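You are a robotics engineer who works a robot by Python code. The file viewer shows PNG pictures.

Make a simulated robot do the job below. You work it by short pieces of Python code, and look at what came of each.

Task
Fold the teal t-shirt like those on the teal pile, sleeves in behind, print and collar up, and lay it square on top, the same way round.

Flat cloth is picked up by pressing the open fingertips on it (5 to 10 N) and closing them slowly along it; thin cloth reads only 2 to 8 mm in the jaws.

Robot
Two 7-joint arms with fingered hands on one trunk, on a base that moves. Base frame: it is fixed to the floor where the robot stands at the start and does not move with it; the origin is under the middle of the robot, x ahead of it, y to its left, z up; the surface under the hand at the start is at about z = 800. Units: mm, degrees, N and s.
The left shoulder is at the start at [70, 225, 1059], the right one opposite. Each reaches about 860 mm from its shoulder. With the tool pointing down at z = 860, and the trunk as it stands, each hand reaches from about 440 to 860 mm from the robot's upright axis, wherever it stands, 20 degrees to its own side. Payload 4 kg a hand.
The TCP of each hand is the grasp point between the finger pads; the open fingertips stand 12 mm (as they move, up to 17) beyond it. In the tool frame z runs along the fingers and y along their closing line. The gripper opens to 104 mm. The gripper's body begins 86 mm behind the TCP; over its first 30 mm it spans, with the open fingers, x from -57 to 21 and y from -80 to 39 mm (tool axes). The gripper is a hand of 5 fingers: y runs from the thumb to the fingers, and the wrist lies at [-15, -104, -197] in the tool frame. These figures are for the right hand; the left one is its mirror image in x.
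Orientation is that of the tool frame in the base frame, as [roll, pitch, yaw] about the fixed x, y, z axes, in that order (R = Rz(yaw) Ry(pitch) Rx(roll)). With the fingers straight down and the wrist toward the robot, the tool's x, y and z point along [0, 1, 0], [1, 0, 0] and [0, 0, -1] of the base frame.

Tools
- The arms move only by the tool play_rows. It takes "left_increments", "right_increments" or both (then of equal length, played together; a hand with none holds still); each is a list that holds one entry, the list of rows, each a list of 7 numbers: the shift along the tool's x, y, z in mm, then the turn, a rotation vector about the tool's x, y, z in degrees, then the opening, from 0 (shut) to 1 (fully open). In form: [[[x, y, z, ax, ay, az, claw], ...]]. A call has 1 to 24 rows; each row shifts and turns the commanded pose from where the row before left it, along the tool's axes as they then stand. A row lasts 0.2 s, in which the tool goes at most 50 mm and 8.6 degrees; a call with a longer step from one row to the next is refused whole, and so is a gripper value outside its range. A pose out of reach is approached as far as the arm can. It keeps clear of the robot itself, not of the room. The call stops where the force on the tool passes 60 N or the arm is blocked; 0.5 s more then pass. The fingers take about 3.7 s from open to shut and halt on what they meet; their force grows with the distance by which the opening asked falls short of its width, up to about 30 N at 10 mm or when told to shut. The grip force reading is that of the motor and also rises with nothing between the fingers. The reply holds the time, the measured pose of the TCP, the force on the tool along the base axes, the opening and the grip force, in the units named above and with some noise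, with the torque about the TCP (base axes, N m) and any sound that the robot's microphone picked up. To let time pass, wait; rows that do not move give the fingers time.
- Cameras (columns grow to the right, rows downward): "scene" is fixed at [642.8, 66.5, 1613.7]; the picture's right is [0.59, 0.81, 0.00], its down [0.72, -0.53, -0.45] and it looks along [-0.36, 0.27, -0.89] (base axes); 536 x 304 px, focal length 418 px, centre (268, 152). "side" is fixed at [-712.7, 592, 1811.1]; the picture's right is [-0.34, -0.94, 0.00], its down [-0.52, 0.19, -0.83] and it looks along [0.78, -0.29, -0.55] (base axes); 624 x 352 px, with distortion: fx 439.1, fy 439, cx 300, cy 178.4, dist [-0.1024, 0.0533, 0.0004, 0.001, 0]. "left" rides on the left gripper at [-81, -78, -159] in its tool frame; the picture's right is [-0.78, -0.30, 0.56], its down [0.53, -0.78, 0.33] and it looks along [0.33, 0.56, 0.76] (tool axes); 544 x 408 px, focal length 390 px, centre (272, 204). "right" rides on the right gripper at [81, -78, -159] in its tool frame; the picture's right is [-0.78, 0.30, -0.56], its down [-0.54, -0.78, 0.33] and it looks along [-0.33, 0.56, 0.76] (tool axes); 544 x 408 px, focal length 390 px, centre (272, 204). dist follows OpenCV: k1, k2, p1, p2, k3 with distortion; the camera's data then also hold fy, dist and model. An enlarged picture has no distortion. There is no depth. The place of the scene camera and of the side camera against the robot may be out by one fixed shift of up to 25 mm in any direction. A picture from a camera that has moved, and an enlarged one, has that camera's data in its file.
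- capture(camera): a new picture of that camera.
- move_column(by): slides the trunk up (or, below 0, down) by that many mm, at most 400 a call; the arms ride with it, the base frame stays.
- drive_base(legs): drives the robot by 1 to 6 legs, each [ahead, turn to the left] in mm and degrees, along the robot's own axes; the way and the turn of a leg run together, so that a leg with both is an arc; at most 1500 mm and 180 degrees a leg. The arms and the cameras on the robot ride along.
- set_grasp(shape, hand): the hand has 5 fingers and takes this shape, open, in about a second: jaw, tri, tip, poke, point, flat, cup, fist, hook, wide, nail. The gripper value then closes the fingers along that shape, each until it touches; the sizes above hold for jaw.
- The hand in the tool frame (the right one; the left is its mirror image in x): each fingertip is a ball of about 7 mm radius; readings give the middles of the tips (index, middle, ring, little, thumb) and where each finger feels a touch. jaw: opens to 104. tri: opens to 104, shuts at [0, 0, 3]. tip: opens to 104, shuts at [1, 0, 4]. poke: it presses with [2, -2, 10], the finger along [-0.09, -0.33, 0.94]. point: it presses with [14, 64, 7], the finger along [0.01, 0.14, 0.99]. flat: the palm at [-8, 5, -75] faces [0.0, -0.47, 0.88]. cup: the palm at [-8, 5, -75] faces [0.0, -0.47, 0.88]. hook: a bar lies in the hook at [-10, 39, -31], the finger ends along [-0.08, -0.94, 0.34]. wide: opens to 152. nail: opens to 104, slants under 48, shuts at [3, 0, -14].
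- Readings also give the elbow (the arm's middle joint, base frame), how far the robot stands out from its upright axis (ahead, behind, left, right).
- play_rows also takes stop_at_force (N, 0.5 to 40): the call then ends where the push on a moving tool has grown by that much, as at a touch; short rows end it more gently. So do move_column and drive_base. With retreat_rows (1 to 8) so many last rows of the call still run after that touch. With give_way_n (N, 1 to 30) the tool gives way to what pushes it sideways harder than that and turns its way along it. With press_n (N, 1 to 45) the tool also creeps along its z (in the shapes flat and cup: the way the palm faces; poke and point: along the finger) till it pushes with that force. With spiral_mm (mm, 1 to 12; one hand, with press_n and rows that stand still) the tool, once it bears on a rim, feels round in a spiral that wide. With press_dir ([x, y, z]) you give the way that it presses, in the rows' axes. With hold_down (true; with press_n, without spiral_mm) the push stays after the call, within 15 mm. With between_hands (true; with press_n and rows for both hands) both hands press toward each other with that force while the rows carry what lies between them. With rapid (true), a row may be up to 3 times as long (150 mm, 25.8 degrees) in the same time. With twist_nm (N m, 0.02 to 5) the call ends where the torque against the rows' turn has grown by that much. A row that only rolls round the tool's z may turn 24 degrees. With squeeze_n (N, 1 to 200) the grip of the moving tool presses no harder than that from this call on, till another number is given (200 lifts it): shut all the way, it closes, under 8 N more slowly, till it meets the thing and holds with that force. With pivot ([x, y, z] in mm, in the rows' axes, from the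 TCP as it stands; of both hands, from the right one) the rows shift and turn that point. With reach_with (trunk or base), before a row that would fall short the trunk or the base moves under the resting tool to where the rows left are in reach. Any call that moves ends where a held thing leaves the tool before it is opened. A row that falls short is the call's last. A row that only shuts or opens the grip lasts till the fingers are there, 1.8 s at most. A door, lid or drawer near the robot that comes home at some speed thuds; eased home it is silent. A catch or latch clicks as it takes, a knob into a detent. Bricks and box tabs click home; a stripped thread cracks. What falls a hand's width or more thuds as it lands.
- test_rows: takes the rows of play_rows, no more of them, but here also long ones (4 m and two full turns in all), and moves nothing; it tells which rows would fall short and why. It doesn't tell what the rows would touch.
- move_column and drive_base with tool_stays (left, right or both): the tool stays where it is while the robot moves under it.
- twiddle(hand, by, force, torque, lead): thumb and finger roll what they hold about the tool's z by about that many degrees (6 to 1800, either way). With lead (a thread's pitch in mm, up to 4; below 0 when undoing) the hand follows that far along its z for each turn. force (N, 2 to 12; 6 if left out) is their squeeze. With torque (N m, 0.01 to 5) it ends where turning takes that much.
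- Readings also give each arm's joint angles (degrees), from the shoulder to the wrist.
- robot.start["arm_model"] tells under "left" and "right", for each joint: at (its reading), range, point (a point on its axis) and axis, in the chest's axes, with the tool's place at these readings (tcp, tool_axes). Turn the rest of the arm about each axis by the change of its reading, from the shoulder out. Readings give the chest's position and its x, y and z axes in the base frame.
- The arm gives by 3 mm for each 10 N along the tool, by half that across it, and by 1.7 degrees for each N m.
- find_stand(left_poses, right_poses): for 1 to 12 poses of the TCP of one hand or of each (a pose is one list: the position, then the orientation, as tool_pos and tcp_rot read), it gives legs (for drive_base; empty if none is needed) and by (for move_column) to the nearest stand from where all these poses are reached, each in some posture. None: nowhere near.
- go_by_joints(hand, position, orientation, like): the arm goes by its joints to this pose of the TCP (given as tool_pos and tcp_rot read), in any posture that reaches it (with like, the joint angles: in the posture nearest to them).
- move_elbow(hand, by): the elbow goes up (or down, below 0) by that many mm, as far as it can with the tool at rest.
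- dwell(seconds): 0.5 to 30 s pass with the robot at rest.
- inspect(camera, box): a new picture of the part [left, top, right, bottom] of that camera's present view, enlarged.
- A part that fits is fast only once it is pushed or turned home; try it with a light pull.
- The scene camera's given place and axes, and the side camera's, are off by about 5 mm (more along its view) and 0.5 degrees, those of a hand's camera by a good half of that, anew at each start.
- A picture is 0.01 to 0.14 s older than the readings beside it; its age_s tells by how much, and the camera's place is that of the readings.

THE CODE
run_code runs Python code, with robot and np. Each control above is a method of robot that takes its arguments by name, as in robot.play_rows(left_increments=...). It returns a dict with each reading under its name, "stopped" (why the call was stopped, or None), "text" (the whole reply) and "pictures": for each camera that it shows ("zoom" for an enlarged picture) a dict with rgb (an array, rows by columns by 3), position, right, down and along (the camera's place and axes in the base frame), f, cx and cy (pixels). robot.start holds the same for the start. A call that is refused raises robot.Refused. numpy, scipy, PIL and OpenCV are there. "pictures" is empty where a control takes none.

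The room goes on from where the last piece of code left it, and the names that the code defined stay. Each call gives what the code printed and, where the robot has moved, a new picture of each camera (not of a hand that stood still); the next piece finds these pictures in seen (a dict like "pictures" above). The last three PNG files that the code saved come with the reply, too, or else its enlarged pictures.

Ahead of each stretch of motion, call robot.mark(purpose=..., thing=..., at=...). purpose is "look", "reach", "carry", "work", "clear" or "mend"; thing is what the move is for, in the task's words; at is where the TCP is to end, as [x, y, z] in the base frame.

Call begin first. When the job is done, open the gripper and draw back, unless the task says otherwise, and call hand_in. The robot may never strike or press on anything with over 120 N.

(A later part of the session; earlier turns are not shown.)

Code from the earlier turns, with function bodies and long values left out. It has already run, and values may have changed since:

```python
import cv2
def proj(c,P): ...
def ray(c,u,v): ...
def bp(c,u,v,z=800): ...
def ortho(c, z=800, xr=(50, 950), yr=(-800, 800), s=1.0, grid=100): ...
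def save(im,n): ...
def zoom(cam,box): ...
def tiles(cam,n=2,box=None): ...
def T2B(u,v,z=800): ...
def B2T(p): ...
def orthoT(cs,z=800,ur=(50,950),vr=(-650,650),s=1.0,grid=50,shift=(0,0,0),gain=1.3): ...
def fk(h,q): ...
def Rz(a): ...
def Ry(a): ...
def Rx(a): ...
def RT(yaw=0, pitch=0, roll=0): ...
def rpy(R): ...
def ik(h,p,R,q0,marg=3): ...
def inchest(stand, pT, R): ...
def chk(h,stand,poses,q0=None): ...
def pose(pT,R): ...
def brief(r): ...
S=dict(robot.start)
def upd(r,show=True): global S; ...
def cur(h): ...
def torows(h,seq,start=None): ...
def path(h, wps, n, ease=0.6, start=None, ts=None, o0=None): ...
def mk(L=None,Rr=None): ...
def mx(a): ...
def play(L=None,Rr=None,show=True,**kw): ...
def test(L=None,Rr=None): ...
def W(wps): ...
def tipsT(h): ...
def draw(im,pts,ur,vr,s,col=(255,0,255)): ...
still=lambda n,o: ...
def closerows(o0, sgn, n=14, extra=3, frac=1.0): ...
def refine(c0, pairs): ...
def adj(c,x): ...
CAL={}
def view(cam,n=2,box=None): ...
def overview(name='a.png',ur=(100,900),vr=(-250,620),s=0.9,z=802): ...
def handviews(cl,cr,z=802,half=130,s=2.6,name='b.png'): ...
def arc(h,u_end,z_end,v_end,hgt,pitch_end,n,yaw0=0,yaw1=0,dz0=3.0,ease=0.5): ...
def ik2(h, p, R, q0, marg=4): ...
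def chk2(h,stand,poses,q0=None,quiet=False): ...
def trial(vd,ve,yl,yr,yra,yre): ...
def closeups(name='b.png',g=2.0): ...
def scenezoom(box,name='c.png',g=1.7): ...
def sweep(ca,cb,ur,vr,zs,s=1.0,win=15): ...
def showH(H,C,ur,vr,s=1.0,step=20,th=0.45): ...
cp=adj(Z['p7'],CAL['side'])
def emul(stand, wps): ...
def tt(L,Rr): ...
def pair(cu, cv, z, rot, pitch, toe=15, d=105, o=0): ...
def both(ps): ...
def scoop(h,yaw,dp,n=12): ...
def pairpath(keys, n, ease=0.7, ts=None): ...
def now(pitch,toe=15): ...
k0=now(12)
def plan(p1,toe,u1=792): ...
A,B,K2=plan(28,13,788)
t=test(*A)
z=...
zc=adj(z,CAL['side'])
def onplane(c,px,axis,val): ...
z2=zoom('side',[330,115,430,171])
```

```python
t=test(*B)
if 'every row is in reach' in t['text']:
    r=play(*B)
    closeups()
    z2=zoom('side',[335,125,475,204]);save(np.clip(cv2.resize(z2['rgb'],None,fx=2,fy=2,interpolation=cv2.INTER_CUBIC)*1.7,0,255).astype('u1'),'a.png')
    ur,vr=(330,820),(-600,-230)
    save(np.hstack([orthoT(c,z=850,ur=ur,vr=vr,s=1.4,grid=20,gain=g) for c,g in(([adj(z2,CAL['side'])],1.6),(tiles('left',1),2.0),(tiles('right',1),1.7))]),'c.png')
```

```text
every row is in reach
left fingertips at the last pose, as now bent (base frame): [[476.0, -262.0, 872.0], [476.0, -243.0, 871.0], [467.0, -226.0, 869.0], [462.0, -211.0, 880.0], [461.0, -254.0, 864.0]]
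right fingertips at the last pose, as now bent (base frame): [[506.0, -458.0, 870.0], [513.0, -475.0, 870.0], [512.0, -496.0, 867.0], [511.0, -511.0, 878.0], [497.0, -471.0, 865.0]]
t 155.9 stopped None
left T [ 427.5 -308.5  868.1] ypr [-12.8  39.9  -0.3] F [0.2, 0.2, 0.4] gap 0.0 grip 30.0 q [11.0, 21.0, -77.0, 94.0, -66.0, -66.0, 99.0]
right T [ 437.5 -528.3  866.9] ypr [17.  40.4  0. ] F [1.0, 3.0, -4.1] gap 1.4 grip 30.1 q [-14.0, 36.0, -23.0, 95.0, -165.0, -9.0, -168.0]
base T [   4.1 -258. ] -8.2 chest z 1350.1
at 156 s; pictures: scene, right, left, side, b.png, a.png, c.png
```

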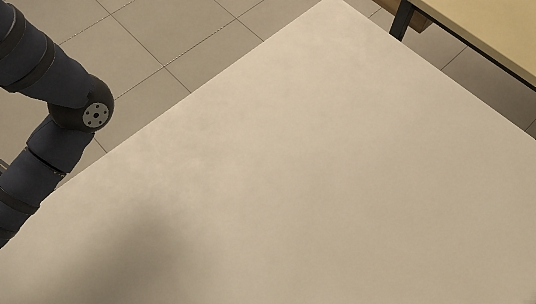

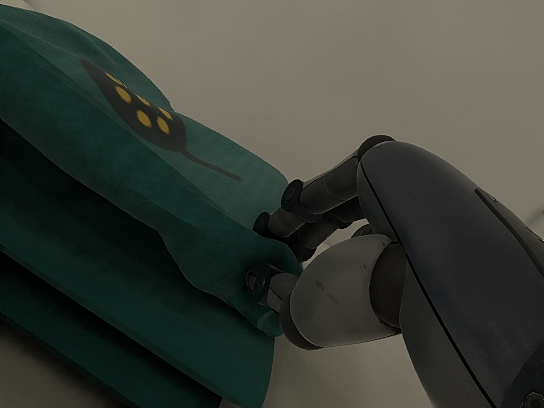

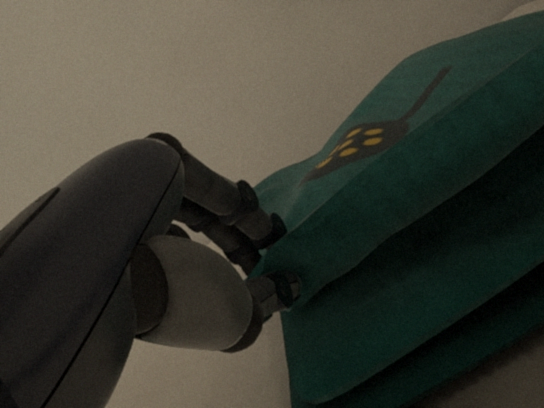

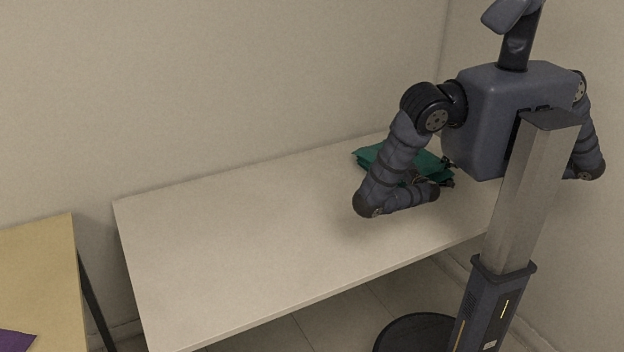

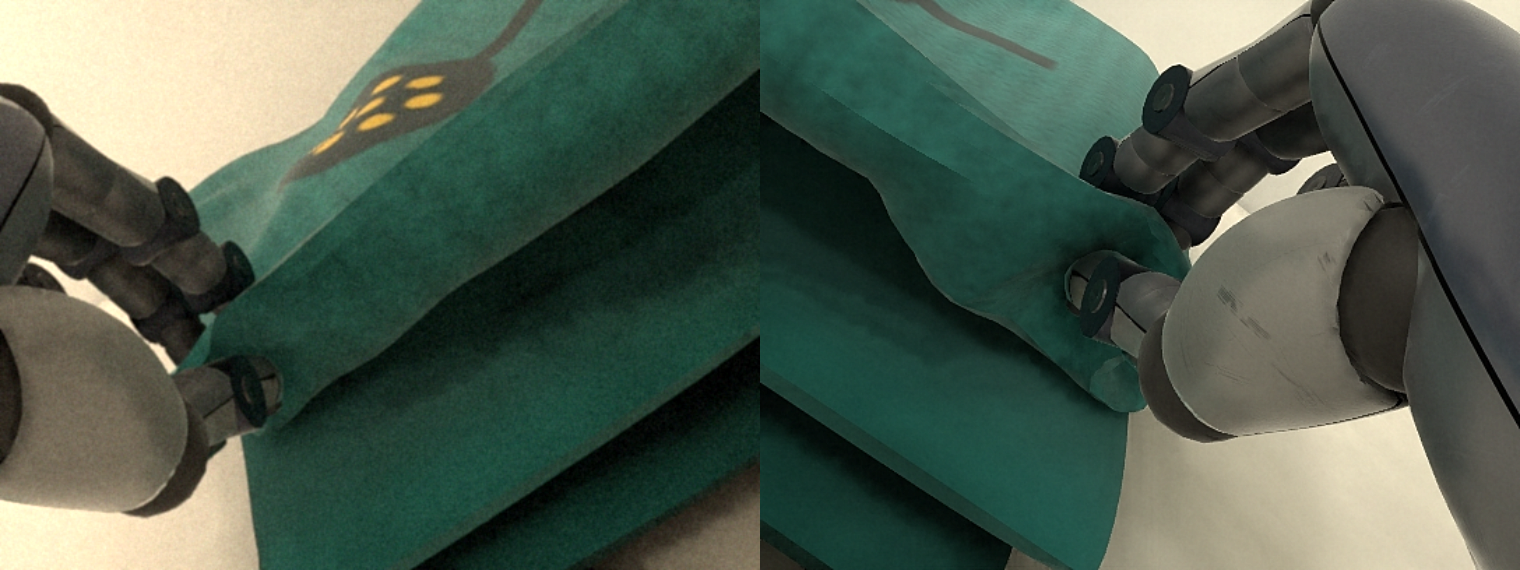

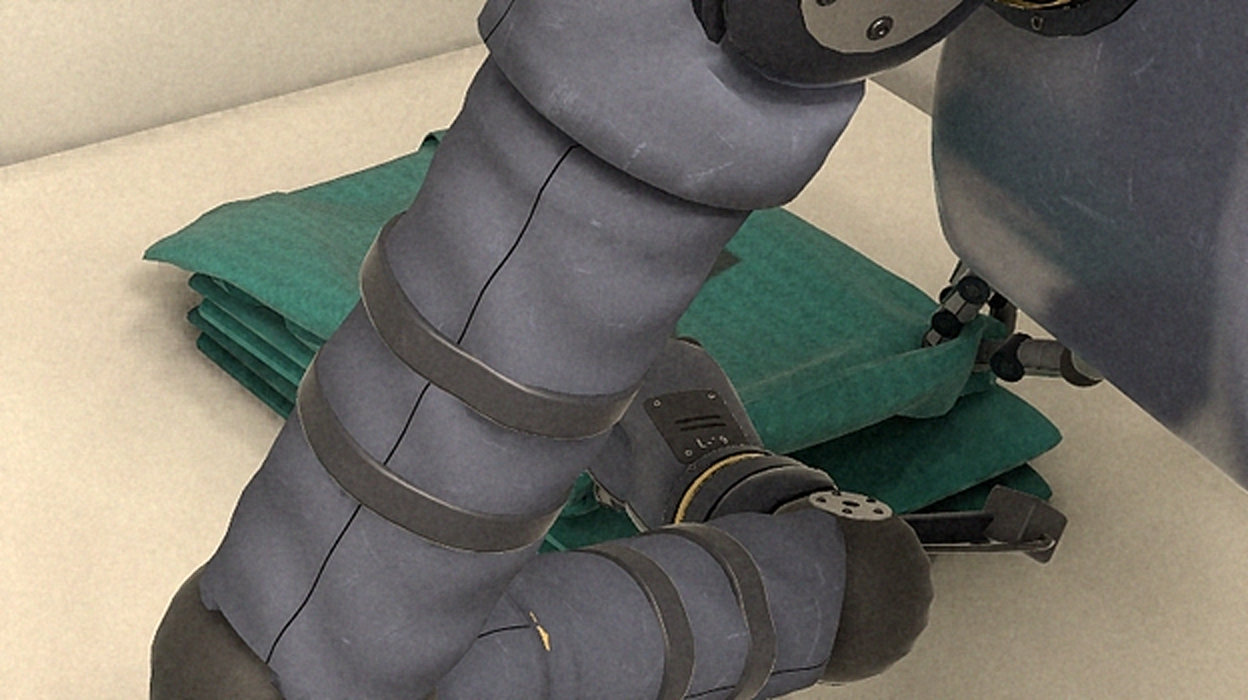

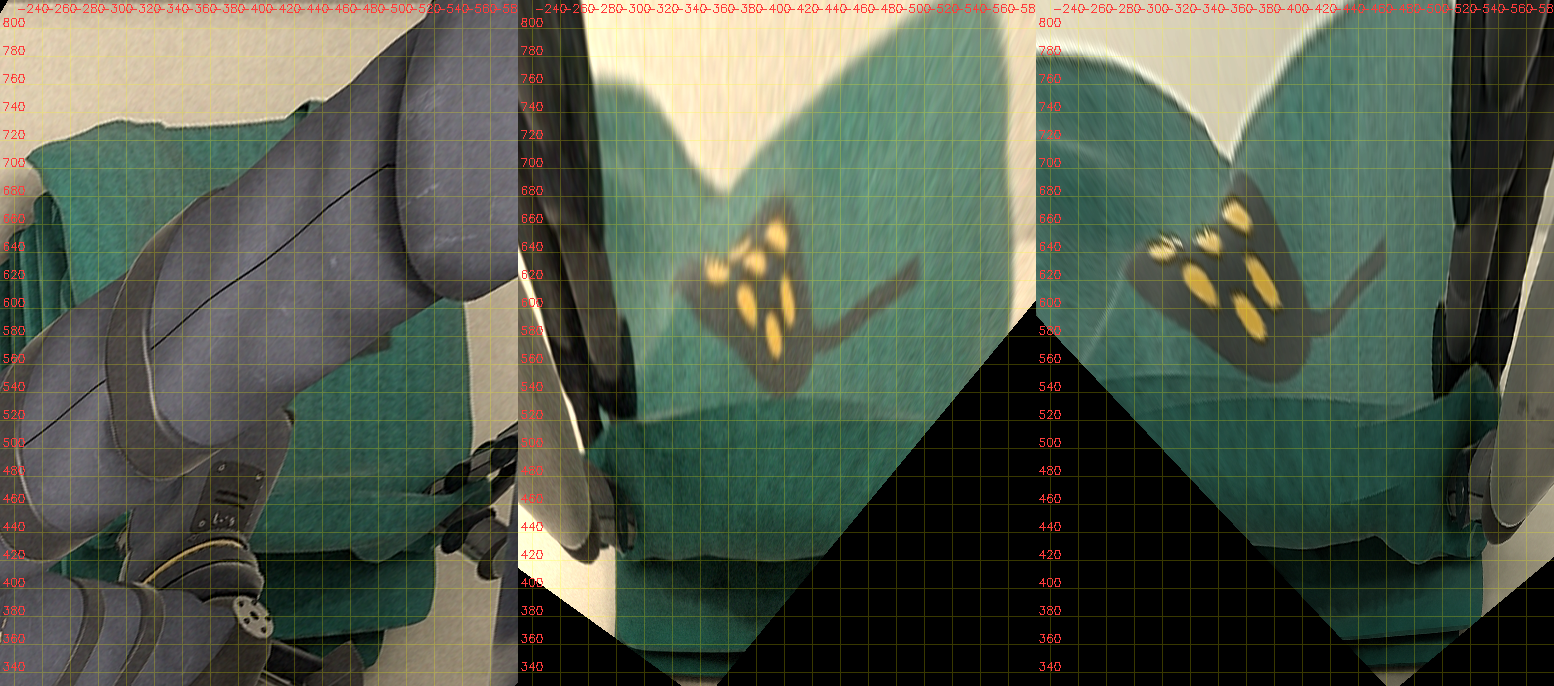

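```python
print(B2T(S['left_elbow']),B2T(S['right_elbow']))
k0=now(40);print(np.round(k0,1))
L,Rr=pairpath([k0,(410,-422,854,2,44,13,111)],6)
t=test(L,Rr)
def pileview():
    z2=zoom('side',[335,125,475,204]);save(np.clip(cv2.resize(z2['rgb'],None,fx=2,fy=2,interpolation=cv2.INTER_CUBIC)*1.7,0,255).astype('u1'),'a.png');return z2
if 'every row is in reach' in t['text']:
    r=play(L,Rr)
    print(np.round(tipsT('left')),np.round(tipsT('right')))
    closeups();z2=pileview()
```

```text
[ 179.99759959   46.4097419  1041.        ] [ -30.42325963 -666.25852736 1081.        ]
[ 432.5 -418.4  867.5    2.6   40.    15.   110. ]
every row is in reach
left fingertips at the last pose, as now bent (base frame): [[455.0, -267.0, 859.0], [455.0, -248.0, 857.0], [445.0, -231.0, 855.0], [439.0, -216.0, 865.0], [440.0, -260.0, 850.0]]
right fingertips at the last pose, as now bent (base frame): [[483.0, -466.0, 858.0], [490.0, -483.0, 858.0], [488.0, -504.0, 854.0], [486.0, -519.0, 865.0], [474.0, -478.0, 853.0]]
t 157.8 stopped None
left T [ 407.3 -310.7  855.3] ypr [-11.   44.4  -0.3] F [1.3, -0.2, 4.2] gap 0.0 grip 30.4 q [8.0, 18.0, -79.0, 88.0, -75.0, -70.0, 106.0]
right T [ 414.  -532.4  855.5] ypr [15.4 44.2 -0.1] F [1.6, 2.6, 0.7] gap 1.3 grip 30.1 q [-18.0, 33.0, -20.0, 92.0, -165.0, -18.0, -171.0]
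base T [   4.1 -258. ] -8.2 chest z 1350.2
[[ 419. -321.  860.]
 [ 422. -301.  859.]
 [ 414. -283.  857.]
 [ 410. -268.  866.]
 [ 406. -312.  851.]] [[ 423. -521.  860.]
 [ 427. -539.  860.]
 [ 425. -559.  856.]
 [ 420. -574.  867.]
 [ 412. -532.  854.]]
at 158 s; pictures: scene, right, left, side, b.png, a.png
```

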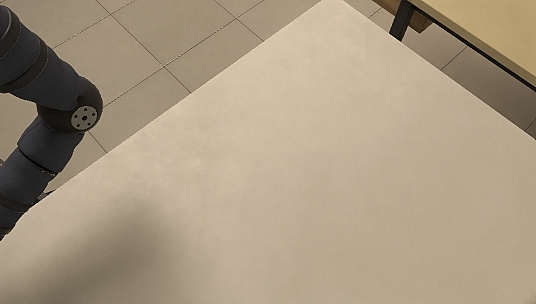

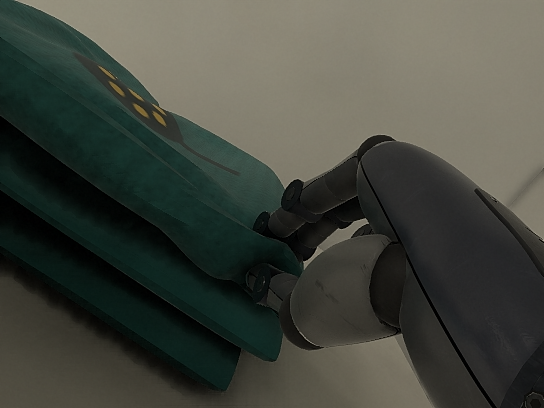

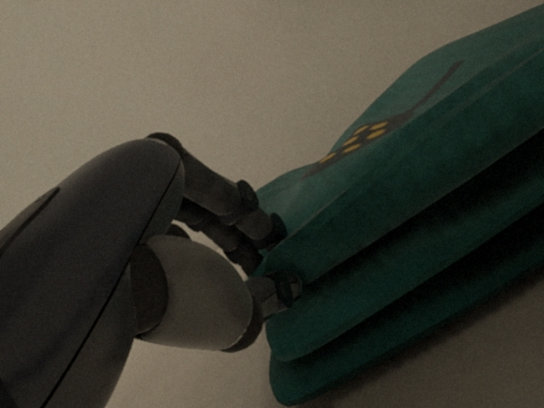

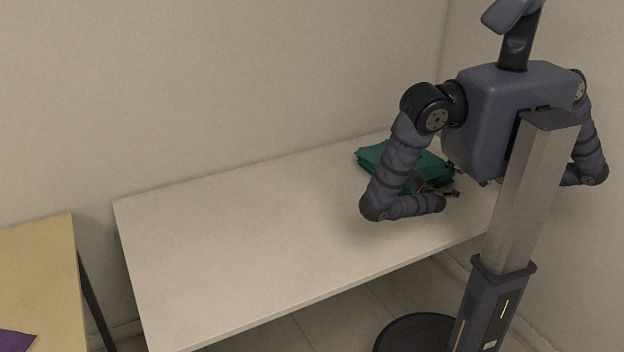

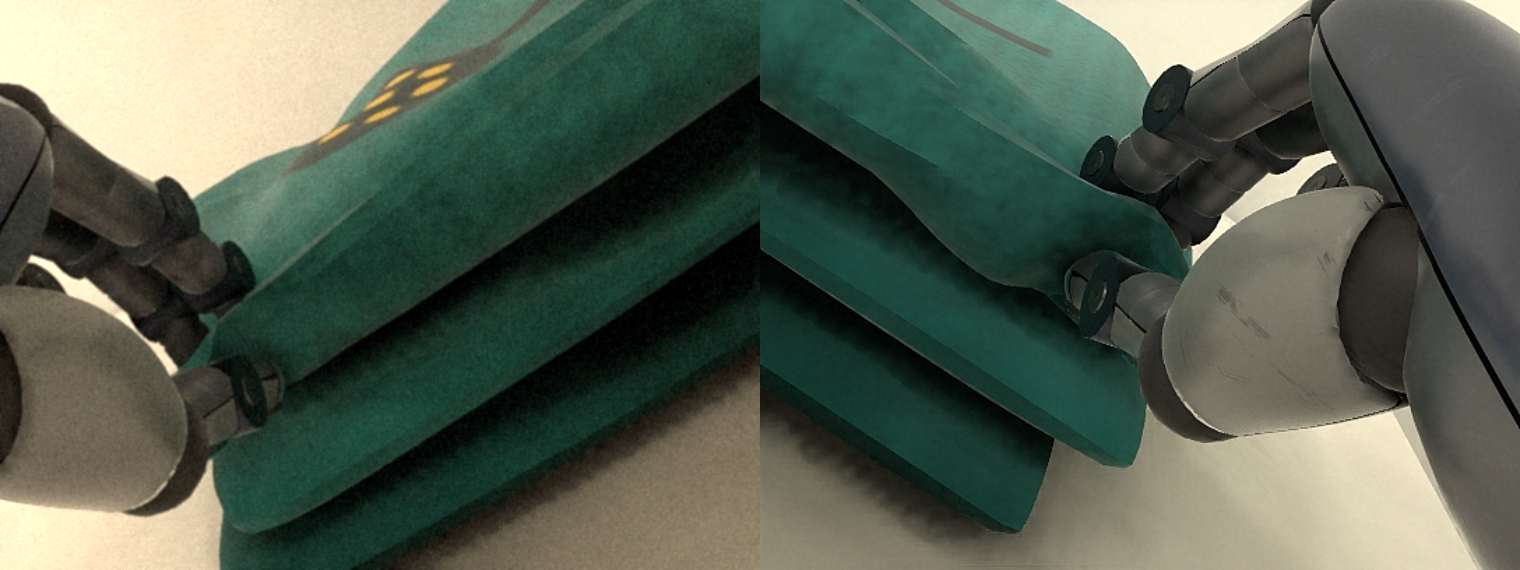

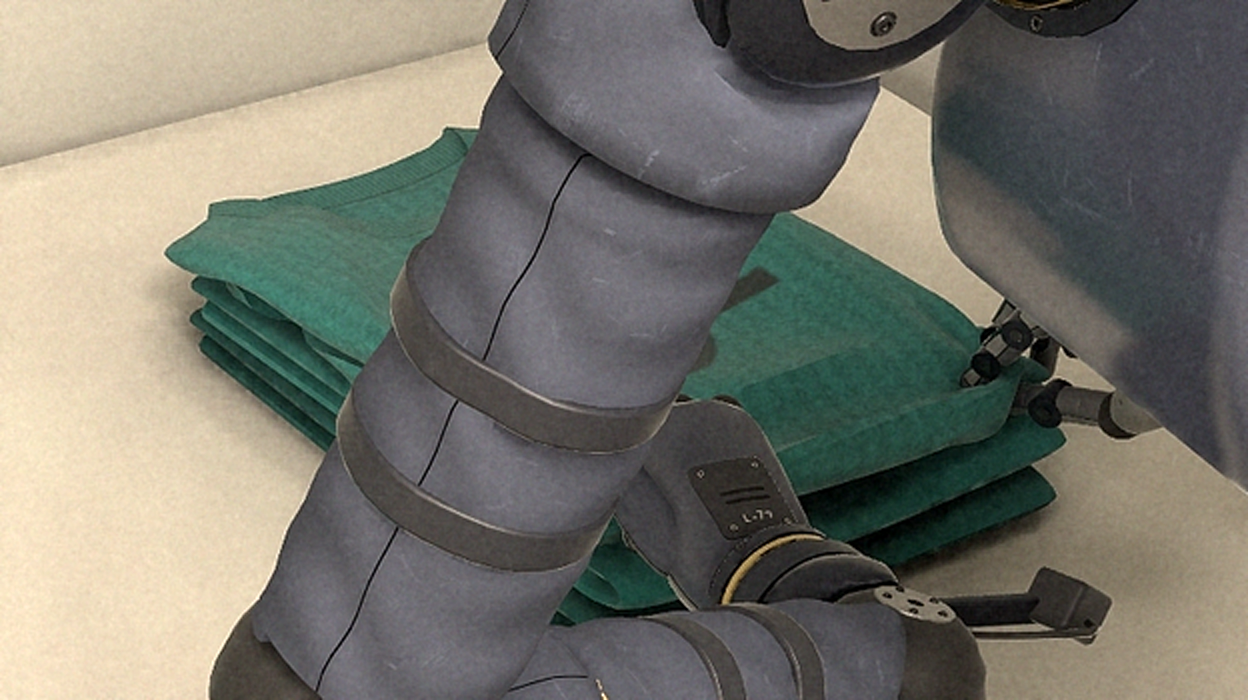

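```python
zc=adj(z2,CAL['side'])
for n,px in [('tipL',(212,203)),('tipR',(447,128)),('cornerL',(166,255)),('pile cornerL top',(193,284)),('pile near-right top',(1066,440)),('shirt near-right',(1045,375)),('handle end',(770,277))]:
    print(n,[onplane(zc,(px[0]/2,px[1]/2),2,u)[:2].tolist() for u in (825,835,845,855,865)])
ur,vr=(330,800),(-600,-230)
save(np.hstack([orthoT([zc],z=842,ur=ur,vr=vr,s=2,grid=20,gain=1.6),orthoT([cp],z=826,ur=ur,vr=vr,s=2,grid=20,gain=1.6)]),'c.png')
cl=robot.capture(camera='left')['pictures']['left'];cr=robot.capture(camera='right')['pictures']['right']
def tri(c1,p1,c2,p2):
    a,b=np.array(c1['position']),np.array(c2['position']);d,e=ray(c1,*p1),ray(c2,*p2)
    s=np.linalg.lstsq(np.c_[d,-e],b-a,rcond=None)[0];P,Q=a+d*s[0],b+e*s[1];return np.round(B2T((P+Q)/2)),round(np.linalg.norm(P-Q),1)
print('handle end',tri(cl,(461,62),cr,(240,173)),tri(zc,(385,138),cr,(240,173)))
print('pile near right corner',tri(zc,(533,220),cr,(277,358)))
```

```text
tipL [[774.0, -335.0], [760.0, -325.0], [745.0, -314.0], [731.0, -304.0], [716.0, -293.0]]
tipR [[785.0, -492.0], [771.0, -480.0], [756.0, -468.0], [742.0, -456.0], [727.0, -444.0]]
cornerL [[740.0, -285.0], [726.0, -275.0], [712.0, -265.0], [698.0, -255.0], [684.0, -245.0]]
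pile cornerL top [[710.0, -281.0], [696.0, -271.0], [682.0, -261.0], [668.0, -252.0], [654.0, -242.0]]
pile near-right top [[403.0, -566.0], [393.0, -553.0], [382.0, -541.0], [371.0, -528.0], [360.0, -515.0]]
shirt near-right [[451.0, -598.0], [440.0, -585.0], [429.0, -572.0], [418.0, -559.0], [406.0, -546.0]]
handle end [[584.0, -542.0], [571.0, -529.0], [559.0, -517.0], [546.0, -504.0], [534.0, -492.0]]
handle end (array([ 529., -487.,  869.]), np.float64(5.0)) (array([ 528., -487.,  871.]), np.float64(2.4))
pile near right corner (array([ 395., -556.,  834.]), np.float64(1.1))
at 158 s; pictures: c.png
```

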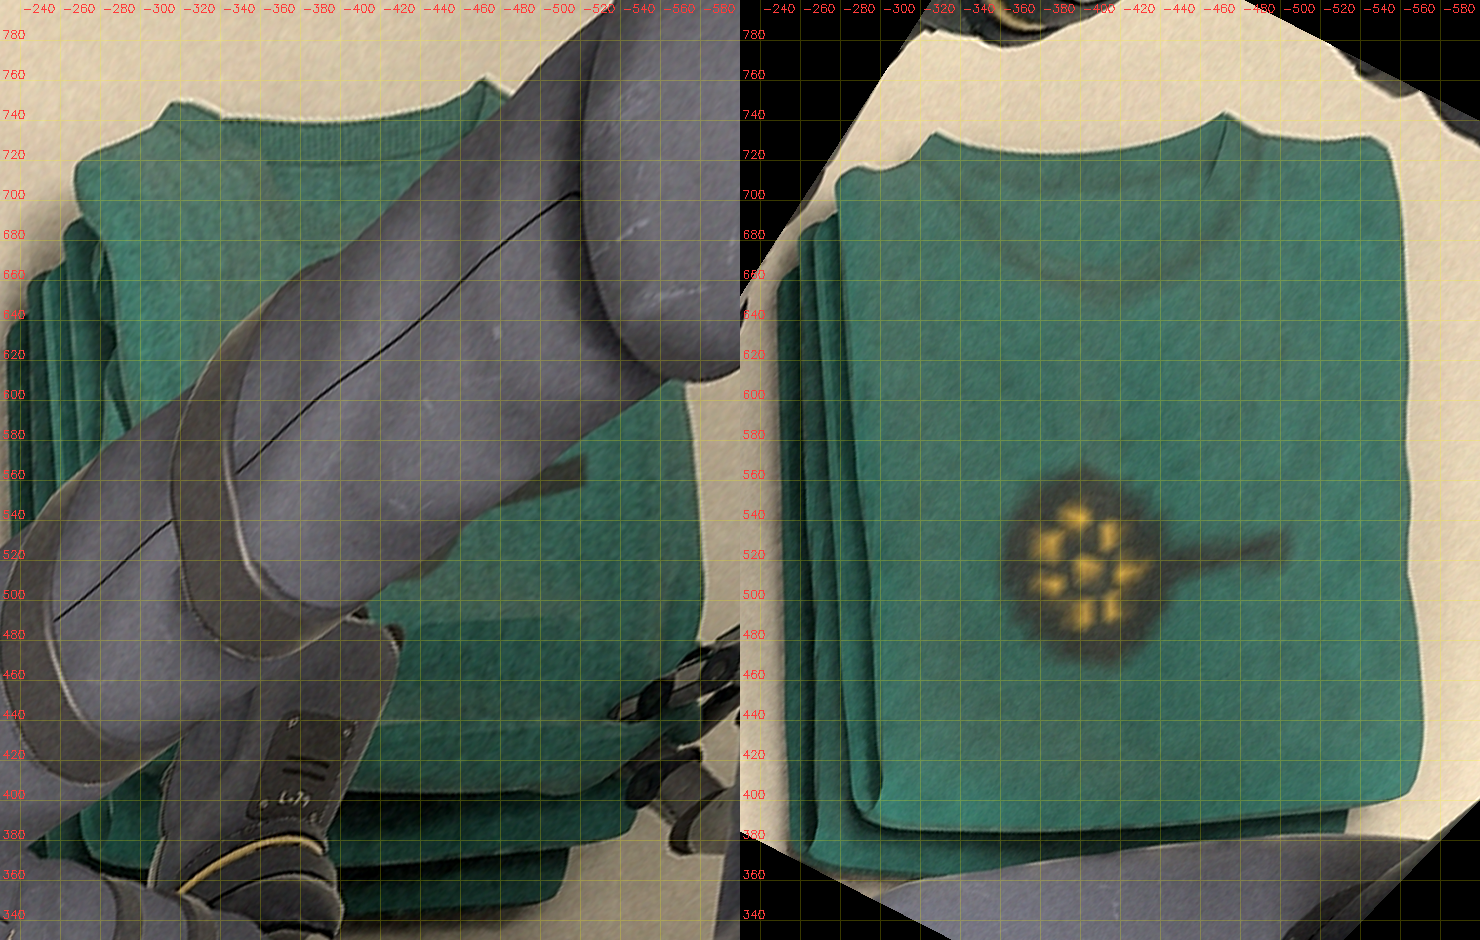

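```python
k0=now(44,13)
L,Rr=pairpath([k0,(396,-423,859,2,42,13,111)],4)
sl=(L[-1][0],L[-1][1]);sr=(Rr[-1][0],Rr[-1][1])
a,b=pair(394,-423,869,2,38,13,111,o=.3)
L2=path('left',[a],7,ease=0,start=sl,o0=0);R2=path('right',[b],7,ease=0,start=sr,o0=0)
t=test(L+L2,Rr+R2)
if 'every row is in reach' in t['text']:
    r=play(L,Rr,show=False)
    robot.mark(purpose='clear',thing='folded teal t-shirt on the pile',at=T2B(330,-312,930).tolist())
    r=play(L2,R2)
    print(np.round(tipsT('left')),np.round(tipsT('right')))
    closeups();z2=pileview()
```

```text
every row is in reach
left fingertips at the last pose, as now bent (base frame): [[438.0, -271.0, 871.0], [439.0, -252.0, 870.0], [428.0, -235.0, 869.0], [424.0, -221.0, 880.0], [423.0, -264.0, 864.0]]
right fingertips at the last pose, as now bent (base frame): [[468.0, -469.0, 871.0], [474.0, -487.0, 870.0], [473.0, -507.0, 868.0], [471.0, -522.0, 879.0], [458.0, -481.0, 866.0]]
t 161.1 stopped None
left T [ 389.9 -312.4  868.7] ypr [-11.2  38.1   0. ] F [-0.4, -0.4, -1.2] gap 31.1 grip 0.2 q [6.0, 19.0, -77.0, 97.0, -67.0, -70.0, 96.0]
right T [ 396.6 -534.   868.6] ypr [15.  37.8  0.3] F [-2.1, -0.6, -4.7] gap 30.4 grip 0.1 q [-23.0, 36.0, -17.0, 101.0, -164.0, -7.0, -171.0]
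base T [   4.1 -258. ] -8.2 chest z 1350.1
[[ 409. -322.  880.]
 [ 412. -306.  880.]
 [ 414. -289.  883.]
 [ 410. -273.  894.]
 [ 374. -309.  851.]] [[ 415. -523.  880.]
 [ 419. -539.  880.]
 [ 421. -557.  883.]
 [ 420. -572.  893.]
 [ 380. -538.  852.]]
at 161 s; pictures: scene, right, left, side, b.png, a.png
```

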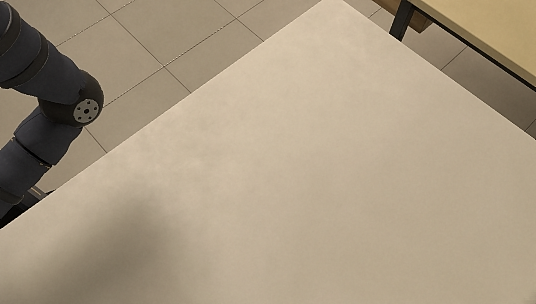

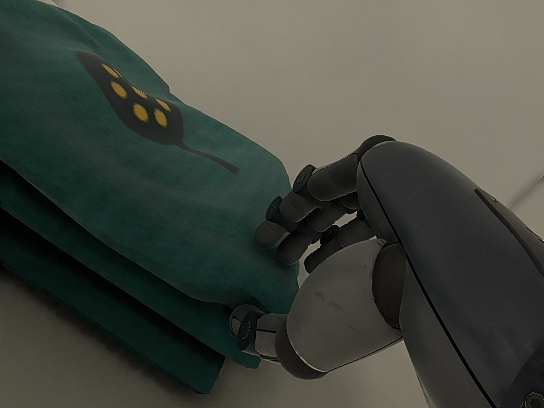

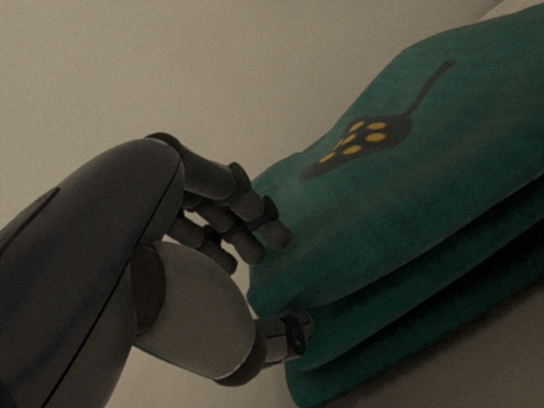

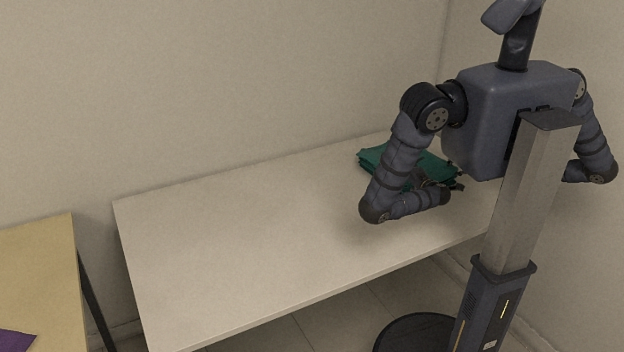

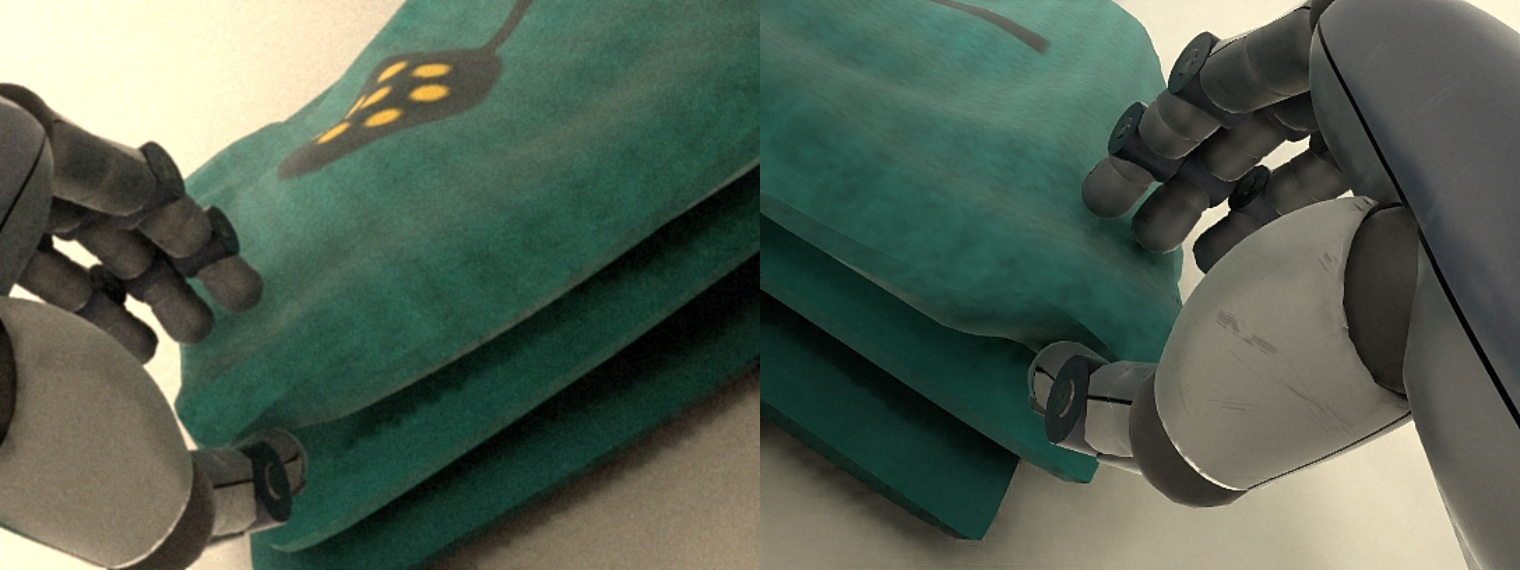

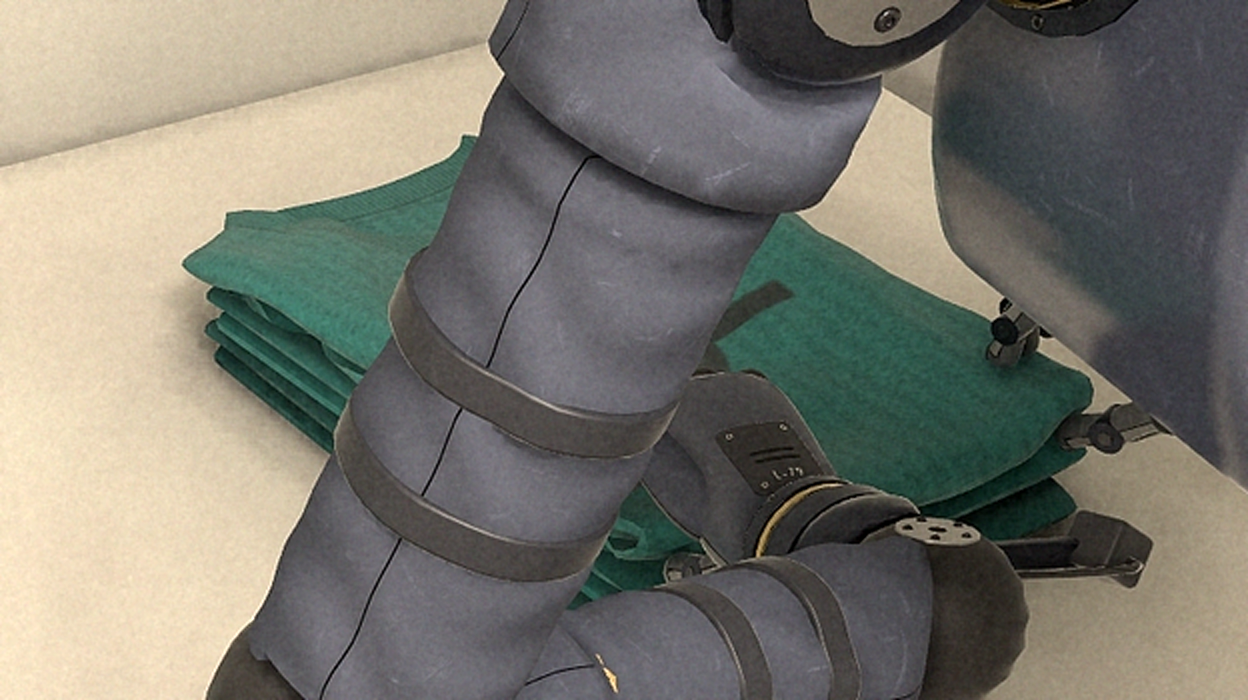

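```python
a1,b1=pair(358,-424,874,2,37,13,112,o=.45);a2,b2=pair(335,-424,935,2,28,13,122,o=.75);a3,b3=pair(335,-424,1030,2,12,13,140,o=1.0)
L=path('left',[a1,a2,a3],15,ease=0.5,ts=[0,.25,.58,1]);Rr=path('right',[b1,b2,b3],15,ease=0.5,ts=[0,.25,.58,1])
mx(mk(L,Rr));t=test(L,Rr)
if 'every row is in reach' in t['text']:
    r=play(L,Rr)
    z2=pileview()
    ur,vr=(330,800),(-600,-230)
    save(np.hstack([orthoT(c,z=850,ur=ur,vr=vr,s=1.4,grid=20,gain=g) for c,g in(([adj(z2,CAL['side'])],1.6),(tiles('left',1),2.0),(tiles('right',1),1.7))]),'c.png')
```

```text
left_increments 15 max step 20.5 3.1
right_increments 15 max step 20.5 3.1
left hand would fall short: row 12, 13, 14, 15 (row 12: the arm would meet the robot's body; short by 9.0 mm and 1.0 degrees; another posture of the arm reaches the last pose; with reach_with the robot looks for a place from which the rows are in reach)
left fingertips at the last pose, as now bent (base frame): [[385.0, -249.0, 1031.0], [386.0, -232.0, 1031.0], [386.0, -215.0, 1035.0], [387.0, -200.0, 1047.0], [340.0, -240.0, 1022.0]]
right fingertips at the last pose, as now bent (base frame): [[426.0, -504.0, 1031.0], [433.0, -519.0, 1031.0], [438.0, -535.0, 1034.0], [443.0, -549.0, 1047.0], [387.0, -526.0, 1023.0]]
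at 161 s; pictures: scene, side
```

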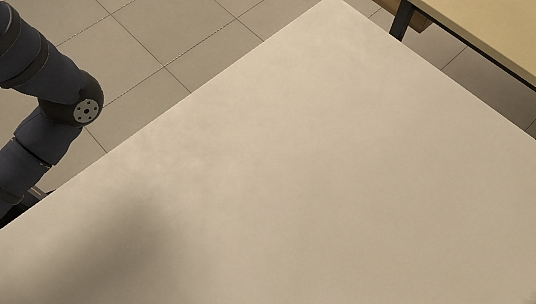

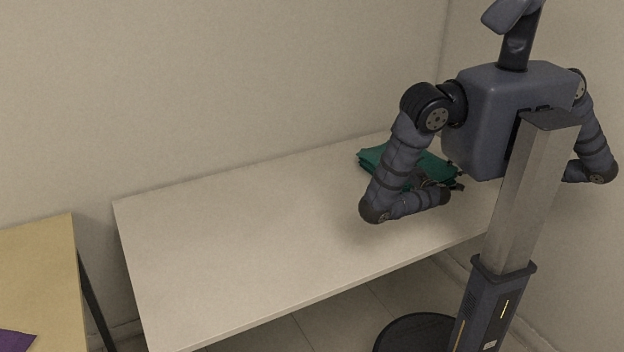

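```python
L=path('left',[a1,((350,-285,935),RT(-18,26),.75),((385,-205,1040),RT(-30,5),1.0)],16,ease=0.5,ts=[0,.22,.52,1])
Rr=path('right',[b1,((350,-550,935),RT(15,26),.75),((385,-585,1040),RT(20,5),1.0)],16,ease=0.5,ts=[0,.22,.52,1])
mx(mk(L,Rr));t=test(L,Rr)
if 'every row is in reach' in t['text']:
    r=play(L,Rr)
    z2=pileview()
    ur,vr=(330,800),(-600,-230)
    save(np.hstack([orthoT(c,z=850,ur=ur,vr=vr,s=1.4,grid=20,gain=g) for c,g in(([adj(z2,CAL['side'])],1.6),(tiles('left',1),2.0),(tiles('right',1),1.7))]),'c.png')
```

```text
left_increments 16 max step 22.1 3.9
right_increments 16 max step 20.4 3.5
every row is in reach
left fingertips at the last pose, as now bent (base frame): [[426.0, -171.0, 1038.0], [432.0, -155.0, 1038.0], [439.0, -139.0, 1042.0], [446.0, -126.0, 1054.0], [386.0, -147.0, 1035.0]]
right fingertips at the last pose, as now bent (base frame): [[472.0, -518.0, 1038.0], [480.0, -533.0, 1038.0], [487.0, -548.0, 1041.0], [495.0, -560.0, 1054.0], [434.0, -544.0, 1035.0]]
t 164.8 stopped None
left T [ 385.1 -204.9 1040. ] ypr [-29.9   5.   -0.2] F [-0.6, 0.6, -0.9] gap 102.4 grip 0.0 q [26.0, 46.0, -56.0, 144.0, 16.0, -84.0, 51.0]
right T [ 385.7 -584.9 1040.1] ypr [20.2  4.6 -0. ] F [-0.8, -0.3, -4.7] gap 100.6 grip 0.1 q [-4.0, 71.0, -13.0, 130.0, -127.0, 50.0, -162.0]
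base T [   4.1 -258. ] -8.2 chest z 1349.8
at 165 s; pictures: scene, right, left, side, a.png, c.png
```

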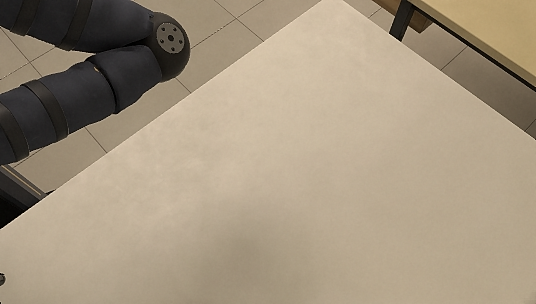

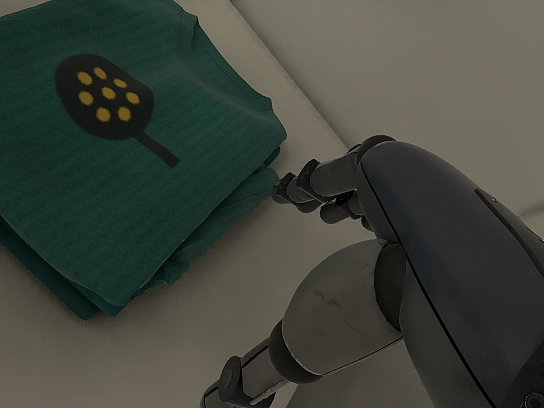

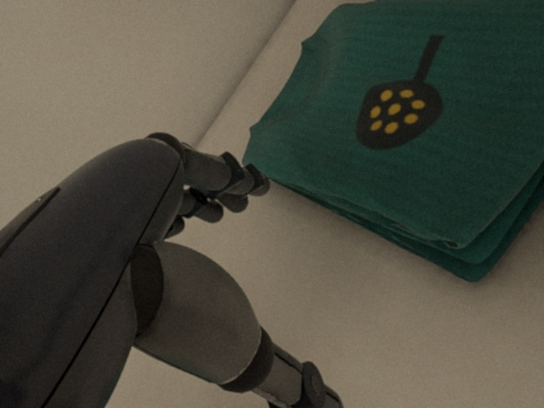

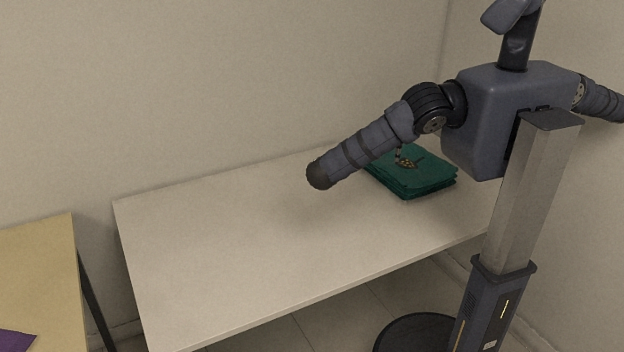

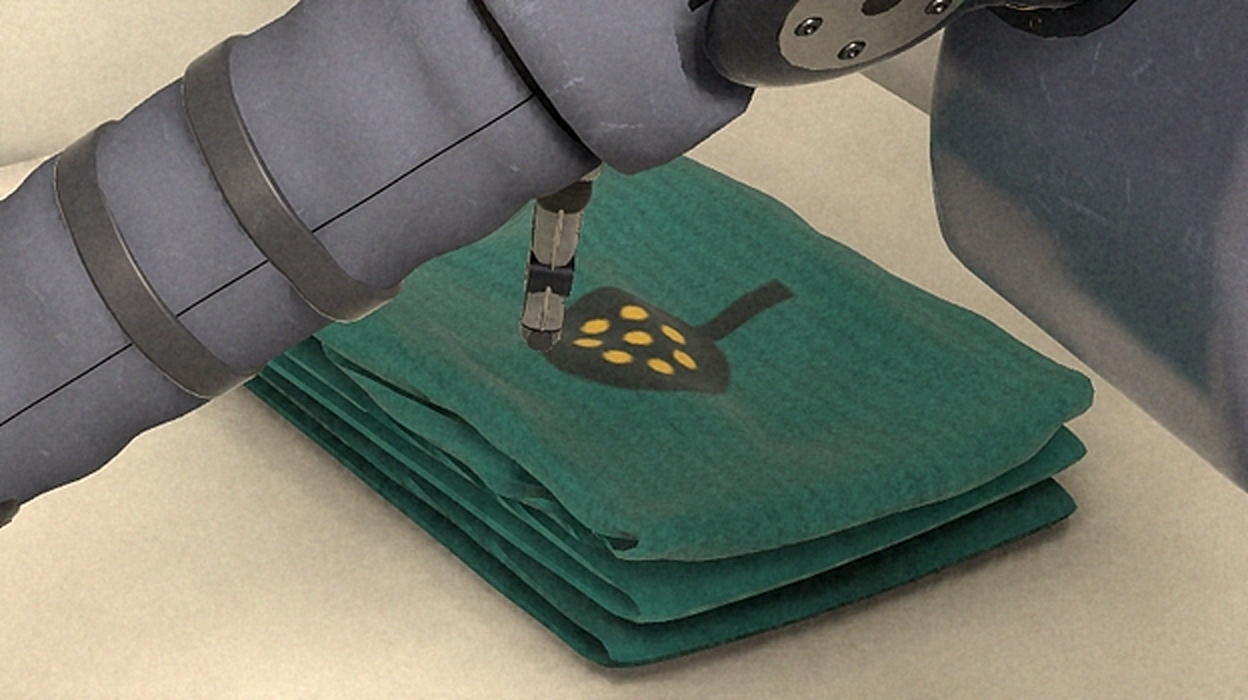

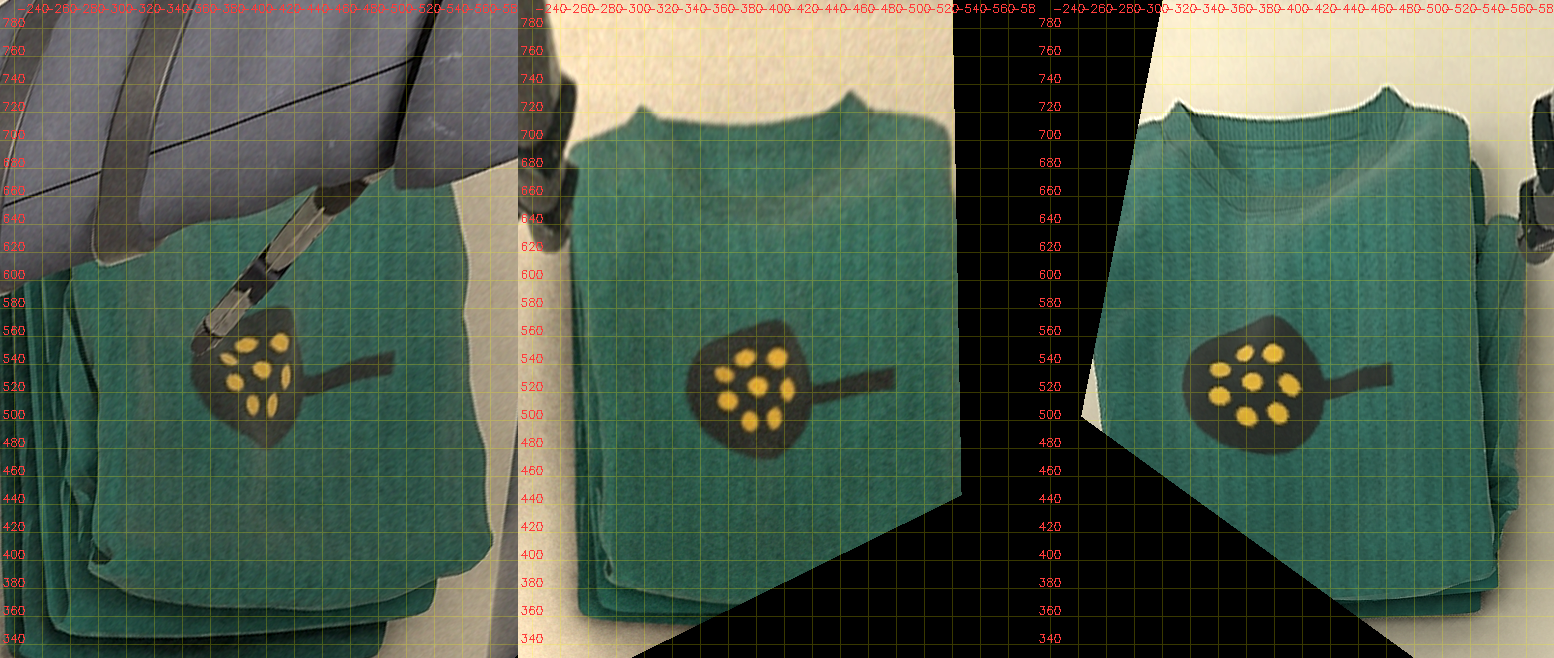

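```python
ZR=zoom('right',[50,90,350,330]);ZL=zoom('left',[230,130,544,300])
save(np.clip(cv2.resize(ZR['rgb'],None,fx=2,fy=2,interpolation=cv2.INTER_CUBIC)*2.2,0,255).astype('u1'),'a.png')
save(np.clip(cv2.resize(ZL['rgb'],None,fx=2,fy=2,interpolation=cv2.INTER_CUBIC)*2.4,0,255).astype('u1'),'b.png')
TL=tiles('left',2,(230,0,544,300));TR=tiles('right',2,(0,0,340,330))
ur,vr=(350,760),(-610,-250)
H,C=sweep(TL,TR,ur,vr,list(range(820,892,2)),win=22);showH(H,C,ur,vr,th=0.4)
save(np.hstack([orthoT(TR,z=832,ur=(340,780),vr=(-630,-400),s=2.2,grid=20,gain=2)]),'c.png')
print(B2T(TR[0]['position']))
```

```text
u\v  -260 -280 -300 -320 -340 -360 -380 -400 -420 -440 -460 -480 -500 -520 -540 -560 -580 -600
 750    .    .    .  832  832  820  880  882  844  844  840  834  828  824    .    .    .    .
 730    .    .    .  834    .  826  826  856  856  848  840  838    .  834    .    .    .    .
 710    .  824  824    .  842    .    .  872  860  852  840  842    .    .    .    .    .    .
 690    .  824  826    .  846  844  836  886  864  860    .    .    .    .    .    .    .    .
 670    .  826    .  832    .    .    .  890  874    .  890  826  826  856  854    .    .    .
 650    .    .    .    .    .  836    .  890  886    .  820  842  844  854  854    .    .    .
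 630    .    .    .    .    .  836  850  830  866  836  836  872  860  852  852    .    .    .
 610    .  842    .    .    .  852    .    .  866  850  870  836  858  852  852    .    .    .
 590    .  846    .    .    .  890    .    .  864    .  882  870  820  822  852    .    .    .
 570    .  822  852    .  858  866  868  864  862  860  846    .  856    .  852    .    .    .
 550    .  820  856    .  870  868  868  842  862  858    .    .    .  850  850    .    .    .
 530    .  860    .  864  866  866  866  840  838  856  872  866  866    .  850    .    .    .
 510    .    .    .  864  866  868  868  866  860  856  874  866  866    .  848    .    .    .
 490    .    .    .    .  866  866  866  862  858  856  874  876    .    .  846    .    .    .
 470    .    .    .    .    .  864  854  882  858  856  840  826    .    .  846    .    .    .
 450    .    .    .    .    .    .    .    .  864  838  838    .    .  878    .    .    .    .
 430    .    .    .    .    .    .    .    .  878  866    .    .    .    .    .    .    .    .
 410    .    .    .    .    .    .    .    .    .    .    .    .    .    .    .    .    .    .
 390    .    .    .    .    .    .    .    .    .    .    .    .    .    .    .    .    .    .
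 370    .    .    .    .    .    .    .    .    .    .    .    .    .    .    .    .    .    .
[ 272.55392574 -539.73910139 1193.4       ]
at 165 s; pictures: a.png, b.png, c.png
```

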